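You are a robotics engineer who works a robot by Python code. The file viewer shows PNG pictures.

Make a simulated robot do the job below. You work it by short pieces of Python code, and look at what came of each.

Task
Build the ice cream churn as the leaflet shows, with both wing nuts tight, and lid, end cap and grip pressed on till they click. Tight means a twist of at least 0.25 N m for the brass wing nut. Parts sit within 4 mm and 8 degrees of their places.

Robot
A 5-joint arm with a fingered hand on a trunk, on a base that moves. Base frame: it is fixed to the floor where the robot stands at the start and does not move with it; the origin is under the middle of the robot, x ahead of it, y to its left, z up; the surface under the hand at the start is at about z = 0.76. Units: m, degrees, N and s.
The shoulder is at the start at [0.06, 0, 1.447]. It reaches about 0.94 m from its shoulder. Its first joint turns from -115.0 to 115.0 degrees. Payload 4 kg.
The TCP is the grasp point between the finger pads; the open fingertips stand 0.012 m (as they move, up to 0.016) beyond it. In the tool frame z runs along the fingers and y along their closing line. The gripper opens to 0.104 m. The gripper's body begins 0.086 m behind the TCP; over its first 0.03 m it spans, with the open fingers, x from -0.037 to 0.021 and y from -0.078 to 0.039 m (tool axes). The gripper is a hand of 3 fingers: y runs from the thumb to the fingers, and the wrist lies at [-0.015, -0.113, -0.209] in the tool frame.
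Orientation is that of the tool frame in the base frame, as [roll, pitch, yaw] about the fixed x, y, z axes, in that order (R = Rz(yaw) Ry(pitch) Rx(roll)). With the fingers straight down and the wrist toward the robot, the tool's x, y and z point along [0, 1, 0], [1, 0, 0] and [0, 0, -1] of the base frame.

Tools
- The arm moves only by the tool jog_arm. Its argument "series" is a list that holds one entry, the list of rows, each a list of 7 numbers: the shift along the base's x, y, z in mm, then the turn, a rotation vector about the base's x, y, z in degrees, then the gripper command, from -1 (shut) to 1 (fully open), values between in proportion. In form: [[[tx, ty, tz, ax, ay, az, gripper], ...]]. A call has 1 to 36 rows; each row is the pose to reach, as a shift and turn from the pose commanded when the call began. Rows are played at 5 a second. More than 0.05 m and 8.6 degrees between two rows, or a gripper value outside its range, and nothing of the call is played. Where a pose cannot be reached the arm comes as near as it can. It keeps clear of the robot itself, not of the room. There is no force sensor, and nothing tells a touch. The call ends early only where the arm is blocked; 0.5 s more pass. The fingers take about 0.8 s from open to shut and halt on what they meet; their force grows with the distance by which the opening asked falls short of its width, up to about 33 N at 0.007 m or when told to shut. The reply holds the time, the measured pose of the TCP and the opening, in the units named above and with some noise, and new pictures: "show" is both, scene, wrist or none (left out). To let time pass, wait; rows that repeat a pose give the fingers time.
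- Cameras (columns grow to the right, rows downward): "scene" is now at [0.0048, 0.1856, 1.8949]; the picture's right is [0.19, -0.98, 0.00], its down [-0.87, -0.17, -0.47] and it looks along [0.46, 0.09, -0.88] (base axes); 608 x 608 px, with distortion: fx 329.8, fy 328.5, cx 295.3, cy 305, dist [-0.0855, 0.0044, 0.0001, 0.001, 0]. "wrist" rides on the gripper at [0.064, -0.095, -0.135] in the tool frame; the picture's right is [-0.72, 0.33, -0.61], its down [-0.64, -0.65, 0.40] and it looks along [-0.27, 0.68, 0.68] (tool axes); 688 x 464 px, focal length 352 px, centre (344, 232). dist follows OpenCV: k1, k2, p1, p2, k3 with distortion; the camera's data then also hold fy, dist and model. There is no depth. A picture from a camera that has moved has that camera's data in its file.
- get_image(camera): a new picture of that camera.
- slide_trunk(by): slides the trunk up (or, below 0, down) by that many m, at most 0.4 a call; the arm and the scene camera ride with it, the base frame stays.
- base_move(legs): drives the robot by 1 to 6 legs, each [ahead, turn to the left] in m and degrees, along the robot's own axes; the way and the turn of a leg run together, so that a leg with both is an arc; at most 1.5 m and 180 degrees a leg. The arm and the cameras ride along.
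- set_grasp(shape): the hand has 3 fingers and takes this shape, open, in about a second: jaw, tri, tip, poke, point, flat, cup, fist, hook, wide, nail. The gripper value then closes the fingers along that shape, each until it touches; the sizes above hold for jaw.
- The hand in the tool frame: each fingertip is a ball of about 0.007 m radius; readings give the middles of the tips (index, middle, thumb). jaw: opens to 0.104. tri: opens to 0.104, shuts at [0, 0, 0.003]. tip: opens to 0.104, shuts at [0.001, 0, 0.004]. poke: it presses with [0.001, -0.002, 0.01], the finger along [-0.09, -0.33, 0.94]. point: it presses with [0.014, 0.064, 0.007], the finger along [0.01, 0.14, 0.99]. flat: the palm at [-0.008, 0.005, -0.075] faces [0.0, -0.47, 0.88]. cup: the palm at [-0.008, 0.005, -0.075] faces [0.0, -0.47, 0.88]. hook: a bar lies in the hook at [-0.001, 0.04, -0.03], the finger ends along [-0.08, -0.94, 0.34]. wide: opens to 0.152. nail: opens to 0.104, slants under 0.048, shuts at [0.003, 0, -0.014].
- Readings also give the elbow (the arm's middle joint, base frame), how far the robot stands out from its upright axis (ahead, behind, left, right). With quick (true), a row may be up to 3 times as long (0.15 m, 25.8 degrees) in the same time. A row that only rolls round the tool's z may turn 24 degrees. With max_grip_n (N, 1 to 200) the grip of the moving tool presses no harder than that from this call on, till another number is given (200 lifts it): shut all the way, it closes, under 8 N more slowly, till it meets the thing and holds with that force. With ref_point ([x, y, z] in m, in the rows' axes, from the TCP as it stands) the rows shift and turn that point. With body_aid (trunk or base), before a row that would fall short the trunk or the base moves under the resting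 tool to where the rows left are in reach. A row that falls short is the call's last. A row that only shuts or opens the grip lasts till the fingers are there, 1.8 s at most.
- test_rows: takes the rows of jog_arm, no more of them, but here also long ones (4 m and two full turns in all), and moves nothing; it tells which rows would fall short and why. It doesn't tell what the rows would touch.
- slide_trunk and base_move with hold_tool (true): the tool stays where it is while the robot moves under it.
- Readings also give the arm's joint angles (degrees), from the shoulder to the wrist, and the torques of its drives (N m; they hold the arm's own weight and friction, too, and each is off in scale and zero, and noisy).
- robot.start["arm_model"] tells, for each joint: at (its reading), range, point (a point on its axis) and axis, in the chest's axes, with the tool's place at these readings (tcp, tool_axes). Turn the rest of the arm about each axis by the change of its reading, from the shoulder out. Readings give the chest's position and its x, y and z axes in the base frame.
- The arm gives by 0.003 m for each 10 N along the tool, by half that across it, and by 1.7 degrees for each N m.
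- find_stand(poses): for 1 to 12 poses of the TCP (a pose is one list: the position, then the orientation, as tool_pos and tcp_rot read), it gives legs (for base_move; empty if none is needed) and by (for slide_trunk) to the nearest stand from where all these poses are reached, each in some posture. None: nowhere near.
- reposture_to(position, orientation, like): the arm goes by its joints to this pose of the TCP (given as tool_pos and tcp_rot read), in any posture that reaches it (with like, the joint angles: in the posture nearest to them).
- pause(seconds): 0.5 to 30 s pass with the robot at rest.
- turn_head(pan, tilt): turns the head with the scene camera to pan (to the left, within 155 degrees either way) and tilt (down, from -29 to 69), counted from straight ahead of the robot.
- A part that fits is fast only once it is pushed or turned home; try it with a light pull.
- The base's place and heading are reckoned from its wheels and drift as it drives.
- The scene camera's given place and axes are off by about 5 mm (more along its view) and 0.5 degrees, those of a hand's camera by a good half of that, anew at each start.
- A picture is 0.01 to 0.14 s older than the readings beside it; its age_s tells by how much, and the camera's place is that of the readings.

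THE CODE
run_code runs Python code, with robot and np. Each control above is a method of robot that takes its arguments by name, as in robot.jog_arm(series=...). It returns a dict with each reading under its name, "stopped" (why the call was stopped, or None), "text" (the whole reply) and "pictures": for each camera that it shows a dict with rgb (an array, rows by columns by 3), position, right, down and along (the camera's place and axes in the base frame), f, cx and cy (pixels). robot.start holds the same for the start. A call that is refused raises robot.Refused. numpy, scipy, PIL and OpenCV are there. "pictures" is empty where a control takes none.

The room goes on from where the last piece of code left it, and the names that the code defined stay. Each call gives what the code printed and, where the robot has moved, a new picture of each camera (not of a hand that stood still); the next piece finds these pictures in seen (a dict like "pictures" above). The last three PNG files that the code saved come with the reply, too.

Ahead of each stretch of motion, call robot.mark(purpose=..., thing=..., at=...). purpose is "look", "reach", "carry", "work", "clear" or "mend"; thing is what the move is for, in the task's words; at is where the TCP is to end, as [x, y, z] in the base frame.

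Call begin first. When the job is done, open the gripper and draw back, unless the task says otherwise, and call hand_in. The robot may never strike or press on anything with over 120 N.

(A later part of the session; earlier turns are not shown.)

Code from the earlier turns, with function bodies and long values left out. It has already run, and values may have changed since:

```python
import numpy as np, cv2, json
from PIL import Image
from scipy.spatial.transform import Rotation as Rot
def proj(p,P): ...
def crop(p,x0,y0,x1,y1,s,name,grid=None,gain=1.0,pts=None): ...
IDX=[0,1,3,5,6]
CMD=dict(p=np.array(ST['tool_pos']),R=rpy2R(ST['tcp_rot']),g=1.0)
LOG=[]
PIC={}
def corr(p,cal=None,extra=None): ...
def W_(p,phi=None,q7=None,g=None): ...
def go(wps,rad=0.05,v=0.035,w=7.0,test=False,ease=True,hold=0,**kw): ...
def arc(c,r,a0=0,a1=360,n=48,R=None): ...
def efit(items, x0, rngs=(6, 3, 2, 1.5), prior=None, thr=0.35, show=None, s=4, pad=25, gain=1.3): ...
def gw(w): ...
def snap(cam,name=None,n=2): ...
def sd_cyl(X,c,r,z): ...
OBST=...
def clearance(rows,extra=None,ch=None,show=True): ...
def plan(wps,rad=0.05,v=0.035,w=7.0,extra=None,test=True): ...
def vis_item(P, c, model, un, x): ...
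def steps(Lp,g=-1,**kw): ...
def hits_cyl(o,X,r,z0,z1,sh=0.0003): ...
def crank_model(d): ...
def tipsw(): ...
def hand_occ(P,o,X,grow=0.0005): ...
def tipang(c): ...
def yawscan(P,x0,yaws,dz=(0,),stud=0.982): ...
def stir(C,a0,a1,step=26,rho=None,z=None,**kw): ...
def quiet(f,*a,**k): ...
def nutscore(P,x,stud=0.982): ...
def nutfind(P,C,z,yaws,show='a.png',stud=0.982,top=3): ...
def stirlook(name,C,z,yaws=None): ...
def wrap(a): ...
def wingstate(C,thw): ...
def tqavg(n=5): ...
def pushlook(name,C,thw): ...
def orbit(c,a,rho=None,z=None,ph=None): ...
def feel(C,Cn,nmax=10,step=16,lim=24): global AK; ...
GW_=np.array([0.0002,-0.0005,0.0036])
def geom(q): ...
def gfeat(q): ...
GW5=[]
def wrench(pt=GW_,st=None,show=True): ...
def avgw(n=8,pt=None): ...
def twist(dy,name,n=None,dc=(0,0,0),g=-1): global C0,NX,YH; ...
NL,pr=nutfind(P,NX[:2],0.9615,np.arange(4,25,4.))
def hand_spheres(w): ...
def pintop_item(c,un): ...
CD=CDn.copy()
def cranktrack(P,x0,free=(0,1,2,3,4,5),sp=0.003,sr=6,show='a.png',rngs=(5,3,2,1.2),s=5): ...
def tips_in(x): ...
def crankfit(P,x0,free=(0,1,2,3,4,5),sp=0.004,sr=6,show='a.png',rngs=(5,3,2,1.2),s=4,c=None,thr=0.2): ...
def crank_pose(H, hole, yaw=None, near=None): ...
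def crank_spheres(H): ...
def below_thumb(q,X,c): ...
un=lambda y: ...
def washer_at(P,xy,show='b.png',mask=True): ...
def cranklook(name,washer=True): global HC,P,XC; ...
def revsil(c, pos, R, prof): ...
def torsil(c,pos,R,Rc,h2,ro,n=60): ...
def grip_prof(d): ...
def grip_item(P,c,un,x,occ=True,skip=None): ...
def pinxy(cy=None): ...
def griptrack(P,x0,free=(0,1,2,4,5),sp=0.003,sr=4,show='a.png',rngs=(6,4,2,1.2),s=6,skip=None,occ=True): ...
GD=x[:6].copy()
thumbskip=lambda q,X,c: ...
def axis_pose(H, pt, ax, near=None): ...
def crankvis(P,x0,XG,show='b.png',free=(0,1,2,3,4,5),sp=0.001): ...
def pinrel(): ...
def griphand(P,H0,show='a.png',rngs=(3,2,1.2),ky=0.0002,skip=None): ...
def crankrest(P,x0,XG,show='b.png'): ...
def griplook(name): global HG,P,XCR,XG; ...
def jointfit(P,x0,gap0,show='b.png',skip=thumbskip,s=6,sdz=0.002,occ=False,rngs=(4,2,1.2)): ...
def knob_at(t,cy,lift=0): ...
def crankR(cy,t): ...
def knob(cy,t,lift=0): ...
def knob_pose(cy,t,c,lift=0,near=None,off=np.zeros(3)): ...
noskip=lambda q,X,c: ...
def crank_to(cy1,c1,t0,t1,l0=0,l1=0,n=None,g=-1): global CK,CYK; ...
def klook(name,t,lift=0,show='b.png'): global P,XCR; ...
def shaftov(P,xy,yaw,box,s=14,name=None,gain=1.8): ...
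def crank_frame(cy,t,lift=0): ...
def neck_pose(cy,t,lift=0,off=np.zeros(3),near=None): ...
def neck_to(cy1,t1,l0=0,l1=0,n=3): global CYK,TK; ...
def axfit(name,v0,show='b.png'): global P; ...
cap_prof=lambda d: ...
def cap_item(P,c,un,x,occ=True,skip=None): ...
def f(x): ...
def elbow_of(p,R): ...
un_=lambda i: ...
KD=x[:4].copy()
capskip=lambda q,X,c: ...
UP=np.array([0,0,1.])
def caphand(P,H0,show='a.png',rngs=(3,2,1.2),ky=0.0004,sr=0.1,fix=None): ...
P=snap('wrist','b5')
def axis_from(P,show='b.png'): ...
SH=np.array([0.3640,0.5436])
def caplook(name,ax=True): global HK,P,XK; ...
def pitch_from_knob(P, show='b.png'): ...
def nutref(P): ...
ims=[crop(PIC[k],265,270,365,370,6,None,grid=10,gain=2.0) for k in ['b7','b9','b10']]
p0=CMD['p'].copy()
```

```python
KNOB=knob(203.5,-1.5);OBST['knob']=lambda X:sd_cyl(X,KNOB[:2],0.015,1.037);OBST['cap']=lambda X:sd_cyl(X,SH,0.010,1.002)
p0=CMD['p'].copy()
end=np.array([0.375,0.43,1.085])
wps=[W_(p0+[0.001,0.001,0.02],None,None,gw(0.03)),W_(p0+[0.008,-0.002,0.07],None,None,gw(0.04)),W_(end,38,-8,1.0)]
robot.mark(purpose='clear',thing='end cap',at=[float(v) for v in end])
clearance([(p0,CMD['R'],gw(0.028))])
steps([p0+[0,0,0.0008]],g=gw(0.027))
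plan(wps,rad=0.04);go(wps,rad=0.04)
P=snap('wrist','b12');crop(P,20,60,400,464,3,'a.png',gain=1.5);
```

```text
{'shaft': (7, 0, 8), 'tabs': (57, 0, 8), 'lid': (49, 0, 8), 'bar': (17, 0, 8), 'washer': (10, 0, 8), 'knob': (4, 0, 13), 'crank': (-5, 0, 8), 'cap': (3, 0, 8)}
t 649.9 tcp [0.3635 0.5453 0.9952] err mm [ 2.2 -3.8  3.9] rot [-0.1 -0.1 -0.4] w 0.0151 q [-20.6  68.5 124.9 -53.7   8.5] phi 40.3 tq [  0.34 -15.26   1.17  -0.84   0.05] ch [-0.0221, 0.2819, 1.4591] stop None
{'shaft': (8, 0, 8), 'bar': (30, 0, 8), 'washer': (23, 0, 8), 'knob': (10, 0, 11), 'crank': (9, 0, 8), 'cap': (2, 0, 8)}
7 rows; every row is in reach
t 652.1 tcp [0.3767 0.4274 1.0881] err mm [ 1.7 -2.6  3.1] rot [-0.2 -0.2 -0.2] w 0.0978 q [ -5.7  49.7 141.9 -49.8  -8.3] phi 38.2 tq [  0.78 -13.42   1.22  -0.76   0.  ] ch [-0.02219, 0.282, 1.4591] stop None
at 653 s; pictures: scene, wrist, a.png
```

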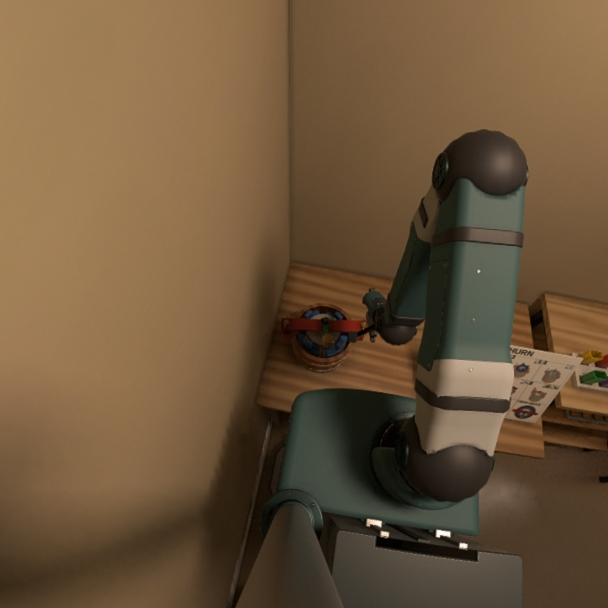

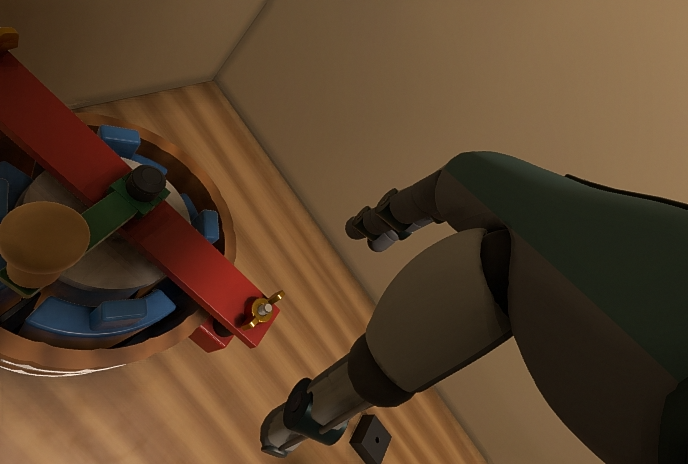

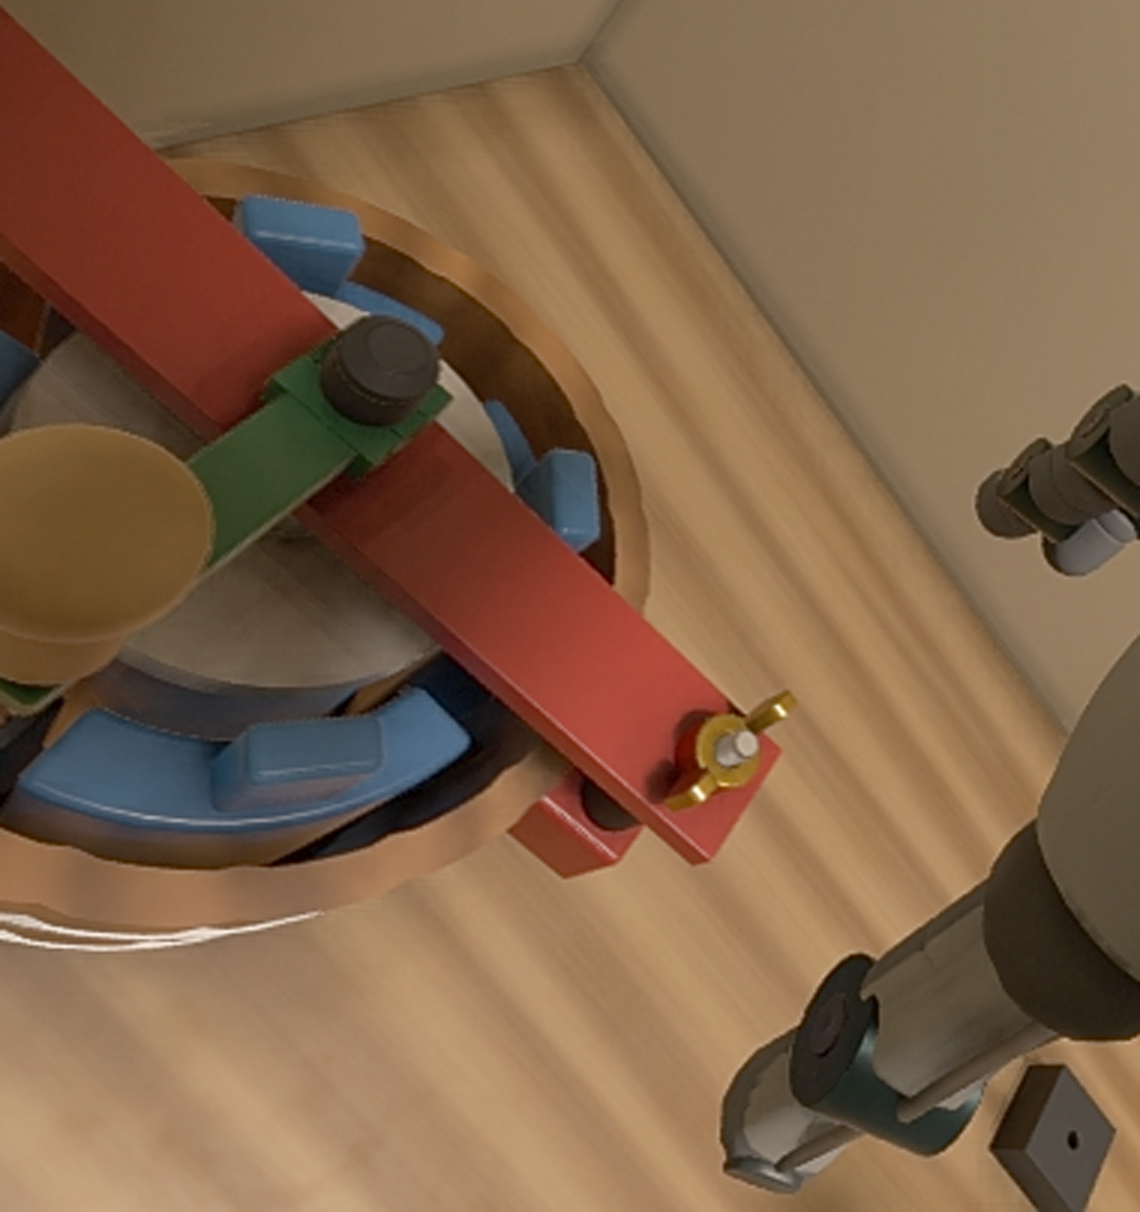

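```python
c=corr(P);v0=np.array([203.5,-2.5,0.,0.,0.3645,0.5435,0.0004,0.0012]);v=v0.copy()
def unc(v):
    R=crankR(v[0],v[1])@Rot.from_euler('x',v[2],degrees=True).as_matrix();return np.r_[v[4:6],0.9755+0.012*abs(np.sin(np.radians(v[1])))+v[3]]-R[:,2]*0.006,R,CD
def ung(v):
    pos,R,_=unc(v);return pos+R@[0.074,0,CD[3]+v[6]],R,GD
def unk(v):
    pos,R,_=unc(v);h=pos+R[:,2]*0.012;return h+[0,0,v[7]],np.eye(3),KD
for k in range(3):
    gp,gR,_=ung(v);og=gR.T@(c['position']-gp);kp=unk(v)[0];it=vis_item(P,c,crank_model,unc,v);X=it[1](v)[0]
    ok=~hits_cyl(og,(X-gp)@gR,0.012,-0.001,0.056)&~hits_cyl(og,(X-gp)@gR,0.016,0.04,0.056)&~hits_cyl(c['position']-kp,X-kp,0.0106,-0.003,0.018)
    v=efit([(c,lambda v:tuple(a[ok] for a in it[1](v))),grip_item(P,c,ung,v,False,lambda q,X,c:(q[:,2]>0.03)&(q[:,2]<0.044)),cap_item(P,c,unk,v,False)],v,rngs=(10,6,4,2,1.2) if k==0 else (2,1.2),prior=lambda v:(v-v0)/[2,4,3,0.002,0.002,0.002,0.002,0.002]*0.5,show='a.png' if k==2 else None,s=6,pad=8,gain=1.8,thr=0.12)
print('crank yaw %.1f pitch %.1f roll %.1f lift %.1f mm'%(*v[:3],v[3]*1e3),'hub',v[4:6],'grip gap %.1f cap gap %.1f'%(v[6]*1e3,v[7]*1e3),'cap foot z',unk(v)[0][2])
nr=quiet(nutfind,P,[0.4112,0.4318],0.9615,np.arange(4,21,4.),show=None);print('right nut',nr,'bar yaw',np.degrees(np.arctan2(*(nr[0][:2]-v[4:6])[::-1])))
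lidp=np.vstack([arc(np.r_[0.365,0.5435,0.929],0.055,n=90)[0]]);crop(P,0,100,260,380,4,'b.png',gain=1.6,pts=proj(c,lidp))
S_=snap('scene','S11');crop(S_,240,240,608,480,3,'c.png',gain=1.4);
```

```text
fit [204.5484  -2.4789  -0.6191   0.0013   0.3649   0.5435   0.0044   0.0014] sd [0.0582 0.1798 0.124  0.0003 0.0001 0.0001 0.0006 0.0002] med px 0.25 n 342
fit [204.548   -2.4804  -0.6265   0.0013   0.3649   0.5435   0.0044   0.0014] sd [0.0587 0.1761 0.1222 0.0003 0.0001 0.0001 0.0006 0.0002] med px 0.25 n 335
fit [204.5482  -2.4804  -0.6267   0.0013   0.3649   0.5435   0.0044   0.0014] sd [0.0587 0.1761 0.1222 0.0003 0.0001 0.0001 0.0006 0.0002] med px 0.25 n 335
crank yaw 204.5 pitch -2.5 roll -0.6 lift 1.3 mm hub [0.3649 0.5435] grip gap 4.4 cap gap 1.4 cap foot z 0.9847228844704097
right nut (array([ 0.4129,  0.4322,  0.959 , 12.7931,  0.    ,  0.    ]), np.float64(0.008902740596095419)) bar yaw -66.67064426670483
at 655 s; pictures: a.png, b.png, c.png
```

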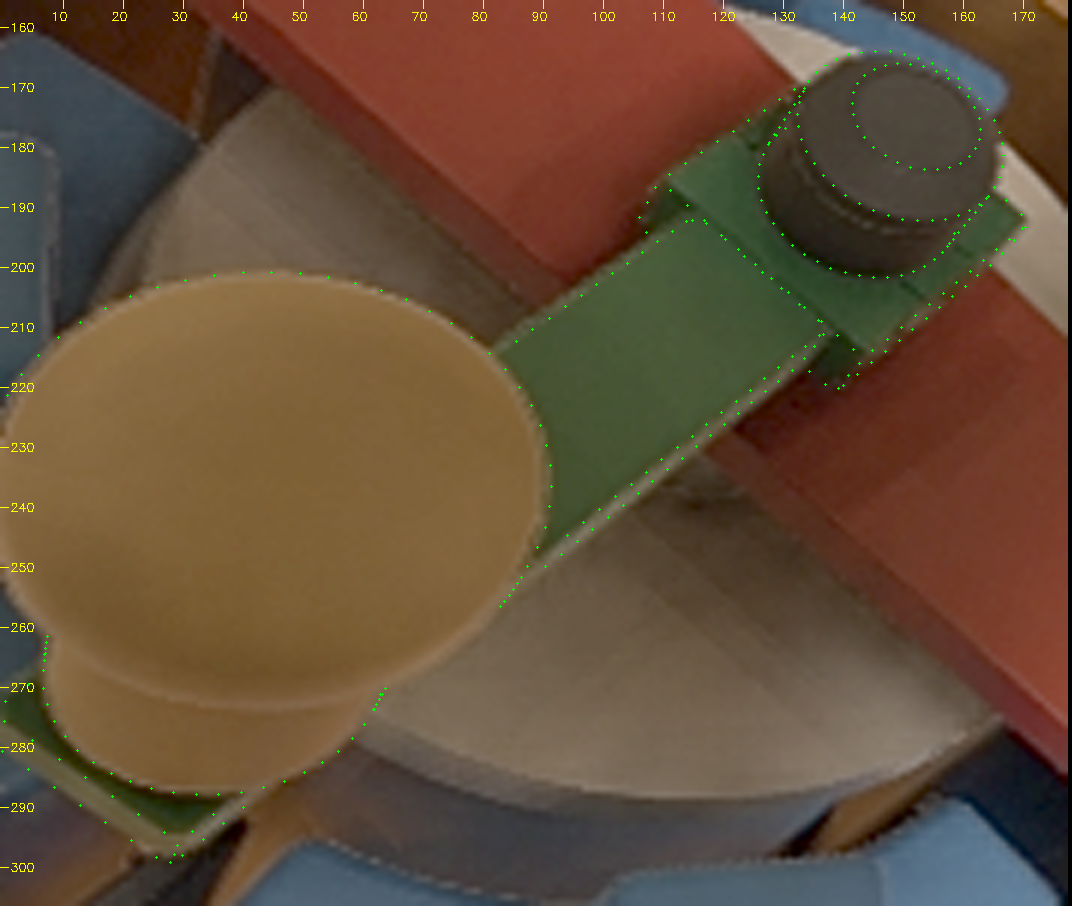

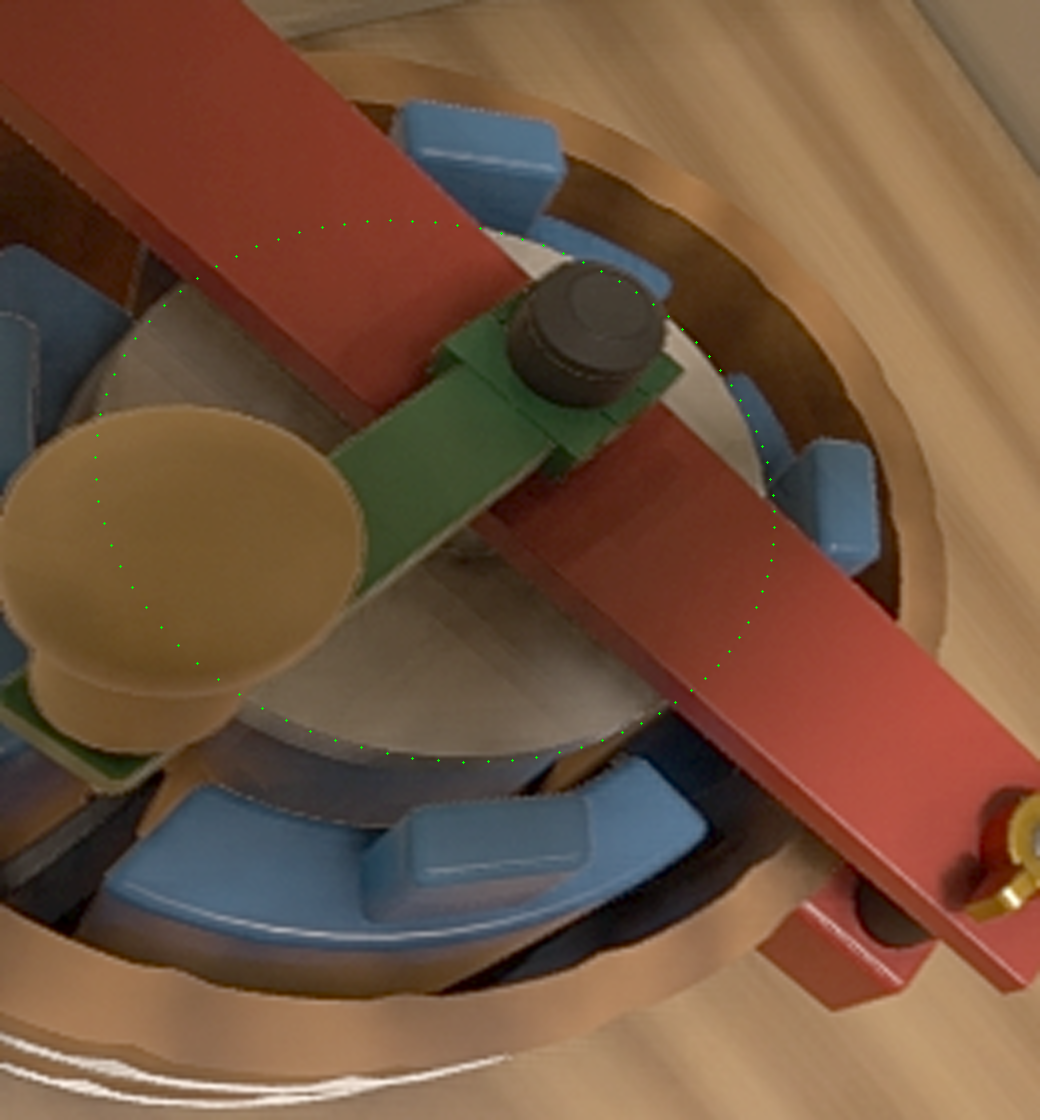

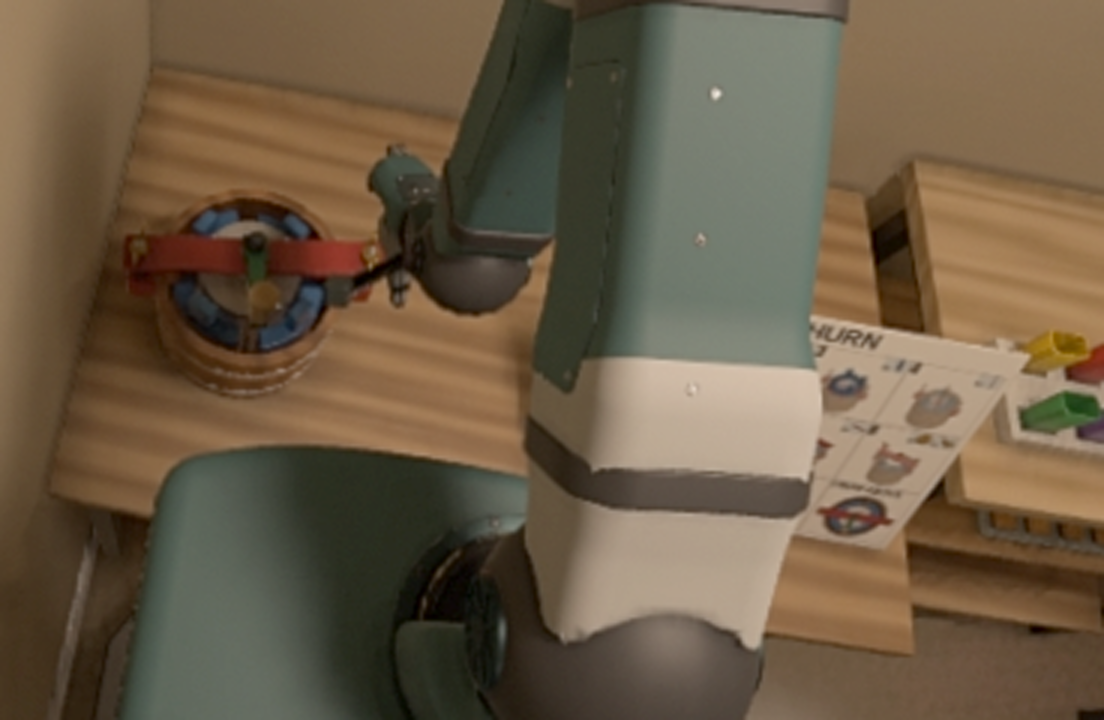

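```python
def finalfit(P,v0,sd,show=None,cap=True,extra=None):
    c=corr(P);v0=np.array(v0,float);fr=[i for i in range(8) if sd[i]>0];sd=np.array(sd)[fr];y=v0[fr].copy()
    def F(y): v=v0.copy();v[fr]=y;return v
    uc,ug,uk=(lambda y:unc(F(y))),(lambda y:ung(F(y))),(lambda y:unk(F(y)))
    for k in range(3):
        gp,gR,_=ug(y);og=gR.T@(c['position']-gp);kp=uk(y)[0];it=vis_item(P,c,crank_model,uc,y);X=it[1](y)[0]
        ok=~hits_cyl(og,(X-gp)@gR,0.012,-0.001,0.056)&~hits_cyl(og,(X-gp)@gR,0.016,0.04,0.056)&~hits_cyl(c['position']-kp,X-kp,0.0106,-0.003,0.018)
        if extra: ok&=extra(proj(c,X))
        its=[(c,lambda y:tuple(a[ok] for a in it[1](y))),grip_item(P,c,ug,y,False,lambda q,X,c:(q[:,2]>0.03)&(q[:,2]<0.044))]+([cap_item(P,c,uk,y,False)] if cap else [])
        y=(efit if k==2 else lambda *a,**kw:quiet(efit,*a,**kw))(its,y,rngs=(10,6,4,2,1.2) if k==0 else (2,1.2),prior=lambda y:(y-v0[fr])/sd*0.5,show=show if k==2 else None,s=6,pad=8,gain=1.8,thr=0.12)
    v=F(y);print('  yaw %.1f pitch %.1f roll %.1f lift %.1f grip gap %.1f cap gap %.1f'%(*v[:3],v[3]*1e3,v[6]*1e3,v[7]*1e3));return v
P=PIC['b12']
finalfit(P,[204.3,-0.5,0,0.0005,0.3649,0.5435,0.0004,0.001],[2,4,3,0.002,0.002,0.002,0,0.002],'a.png')
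finalfit(P,[204.3,-0.5,0,0.0005,0.3649,0.5435,0.0004,0.001],[2,4,3,0.002,0.002,0.002,0.003,0.002])
hand=lambda uv:np.hypot((uv[:,0]-342)/42,(uv[:,1]-312)/42)>1
for k,t in [('b7',-5),('b9',-0.3),('b11',-1)]:
    print(k);finalfit(PIC[k],[203.5,t,0,0.0005,0.364,0.5435,0.0004,0.001],[2,4,3,0.002,0.001,0.001,0.003,0],'b.png' if k=='b11' else None,cap=False,extra=hand)
```

```text
fit [204.5888  -1.2749   0.1841   0.0012   0.3649   0.5435   0.0016] sd [0.064  0.0737 0.0959 0.0003 0.0001 0.0001 0.0002] med px 0.32 n 339
  yaw 204.6 pitch -1.3 roll 0.2 lift 1.2 grip gap 0.4 cap gap 1.6
fit [204.5487  -2.4828  -0.6272   0.0013   0.3649   0.5435   0.0045   0.0014] sd [0.0586 0.1762 0.1222 0.0003 0.0001 0.0001 0.0006 0.0002] med px 0.25 n 335
  yaw 204.5 pitch -2.5 roll -0.6 lift 1.3 grip gap 4.5 cap gap 1.4
b7
fit [203.4916  -6.8664   2.1556   0.004    0.3611   0.5431   0.0057] sd [0.108  0.1913 0.2688 0.0005 0.0002 0.0001 0.0007] med px 0.23 n 141
  yaw 203.5 pitch -6.9 roll 2.2 lift 4.0 grip gap 5.7 cap gap 1.0
b9
fit [203.17    -2.8222   1.675    0.0031   0.3635   0.5441   0.0058] sd [0.1496 0.3281 0.3099 0.0006 0.0002 0.0001 0.0008] med px 0.28 n 137
  yaw 203.2 pitch -2.8 roll 1.7 lift 3.1 grip gap 5.8 cap gap 1.0
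b11
fit [204.4698  -3.3077   0.99     0.0025   0.3639   0.544    0.0062] sd [0.1435 0.3237 0.3862 0.0005 0.0002 0.0001 0.0009] med px 0.25 n 139
  yaw 204.5 pitch -3.3 roll 1.0 lift 2.5 grip gap 6.2 cap gap 1.0
at 655 s; pictures: a.png, b.png
```

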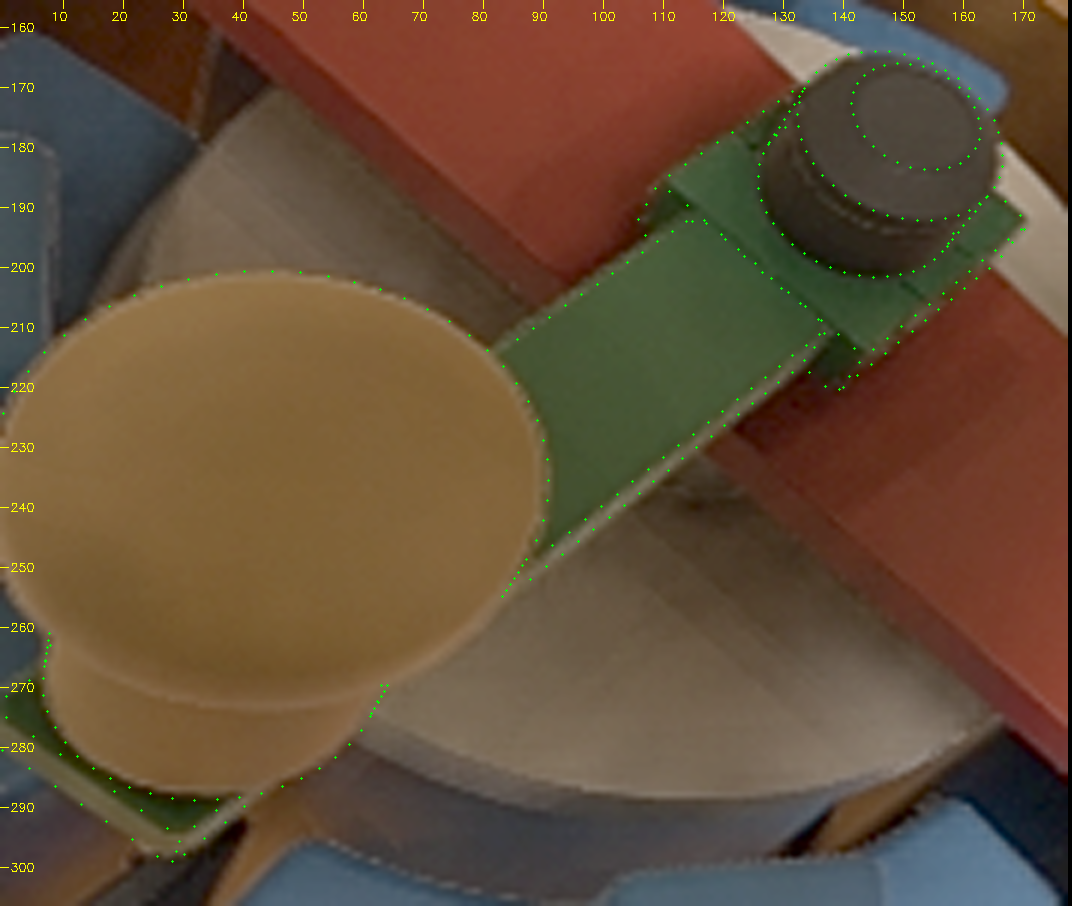

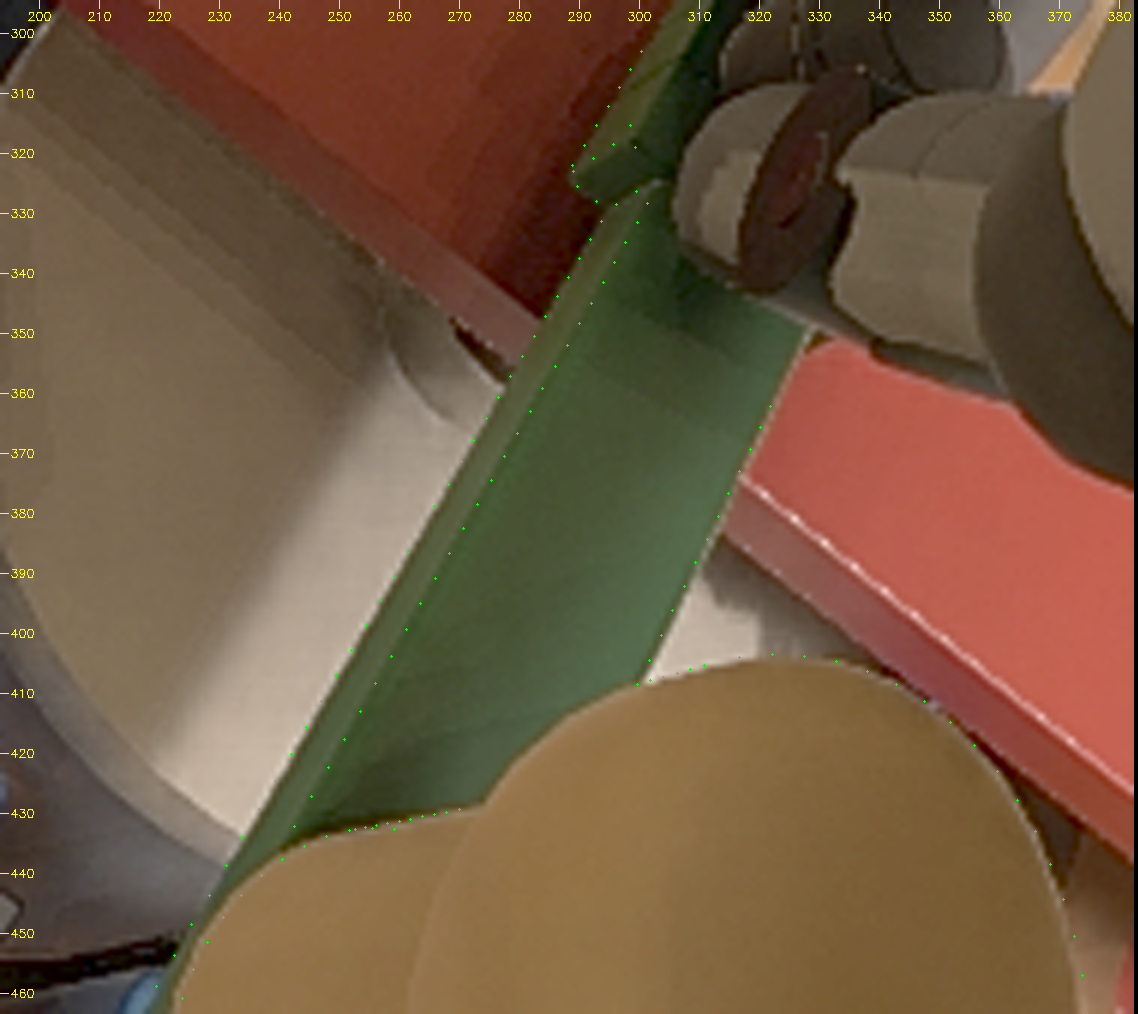

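```python
Ls=[r for r in LOG if 'joint torques' in r]
Q=np.array([np.array(r['joint angles'])[IDX] for r in Ls]);T=np.array([np.array(r['joint torques'])[IDX]-np.array([f@w for f,w in zip(gfeat(q),GW5)]) for r,q in zip(Ls,Q)]);ck=np.array([r['clock'] for r in Ls]);wd=np.array([r['width'] for r in Ls])
dQ=np.vstack([np.zeros(5),np.diff(Q,axis=0)]);free=(wd>0.044)
for j in (0,4):
    for nm,m in (('+',dQ[:,j]>0.25),('-',dQ[:,j]<-0.25),('0',np.abs(dQ[:,j])<=0.25)):
        x=T[free&m,j];print('joint',j,nm,len(x),'mean %.3f sd %.3f'%(np.median(x),x.std()))
for r,q,t,d in zip(Ls,Q,T,dQ):
    if 526<r['clock']<545: print(round(r['clock'],1),r['width'],np.round(q,1),'dq',np.round(d,1),'dtq',np.round(t,2),'twist %.2f'%wrench(GW_,st=r,show=False)[3])
```

```text
joint 0 + 14 mean 0.066 sd 0.348
joint 0 - 12 mean 0.112 sd 0.359
joint 0 0 36 mean 0.021 sd 0.254
joint 4 + 11 mean 0.029 sd 0.036
joint 4 - 12 mean -0.011 sd 0.030
joint 4 0 39 mean -0.008 sd 0.028
527.2 0.0 [ -8.6  56.5 138.6 -62.6 -46.6] dq [ -2.7 -10.3   4.6  11.4 -52.6] dtq [-0.27 -0.03  0.14 -0.04 -0.05] twist -0.09
528.1 0.0974 [ -8.6  56.6 138.6 -62.6 -46.5] dq [0.  0.1 0.  0.  0.1] dtq [ 0.33 -0.41 -0.02  0.06 -0.05] twist -0.02
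529.4 0.0582 [ -7.9  64.5 133.2 -64.7 -41.6] dq [ 0.7  7.9 -5.4 -2.1  4.9] dtq [-0.3  -0.07 -0.22  0.07  0.03] twist -0.00
530.7 0.0379 [ -7.9  64.5 133.2 -64.7 -41.6] dq [0. 0. 0. 0. 0.] dtq [-0.72 -0.2  -0.44 -0.14  0.  ] twist -0.08
531.8 0.0308 [ -6.4  60.9 132.1 -54.1 -23.8] dq [ 1.5 -3.6 -1.1 10.6 17.8] dtq [ 0.15 -2.6  -1.44 -0.59  0.2 ] twist 0.26
532.8 0.0298 [ -5.   59.9 131.6 -50.5 -10.4] dq [ 1.4 -1.  -0.5  3.6 13.4] dtq [ 1.66 -2.88 -2.24 -0.82  0.14] twist 0.31
533.7 0.0257 [ -3.9  60.  131.3 -50.    2.9] dq [ 1.1  0.1 -0.3  0.5 13.3] dtq [ 1.02 -0.17  1.79  0.31  0.23] twist 0.38
535.0 0.0572 [ -4.3  59.5 131.5 -49.7  -7. ] dq [-0.4 -0.5  0.2  0.3 -9.9] dtq [ 0.78  0.02  0.01  0.05 -0.01] twist 0.08
537.3 0.0571 [-36.7  55.1 125.6 -39.3  -6.7] dq [-32.4  -4.4  -5.9  10.4   0.3] dtq [-0.67  0.17  0.24 -0.02  0.03] twist -0.03
538.4 0.0571 [-36.5  59.6 122.4 -40.8  -7.6] dq [ 0.2  4.5 -3.2 -1.5 -0.9] dtq [-0.26  0.48 -0.04 -0.03 -0.01] twist -0.04
540.1 0.0291 [-36.6  59.6 122.2 -40.8  -7.7] dq [-0.1  0.  -0.2  0.  -0.1] dtq [-1.31  1.18  1.68  0.59  0.18] twist 0.10
541.6 0.0155 [-34.9  60.4 122.9 -43.2  14.9] dq [ 1.7  0.8  0.7 -2.4 22.6] dtq [2.87 1.61 2.33 0.78 0.04] twist 0.38
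542.9 0.0222 [-34.1  62.8 124.7 -50.7  31.6] dq [ 0.8  2.4  1.8 -7.5 16.7] dtq [-1.29  1.75  0.76  0.52  0.48] twist 0.63
544.2 0.0506 [-34.4  61.  123.7 -45.2  21.2] dq [ -0.3  -1.8  -1.    5.5 -10.4] dtq [ 0.67 -0.4  -0.08  0.05  0.06] twist 0.12
at 655 s; pictures: none, as the robot has not moved
```

Request:
hand_in()

```text
Handed in.
```

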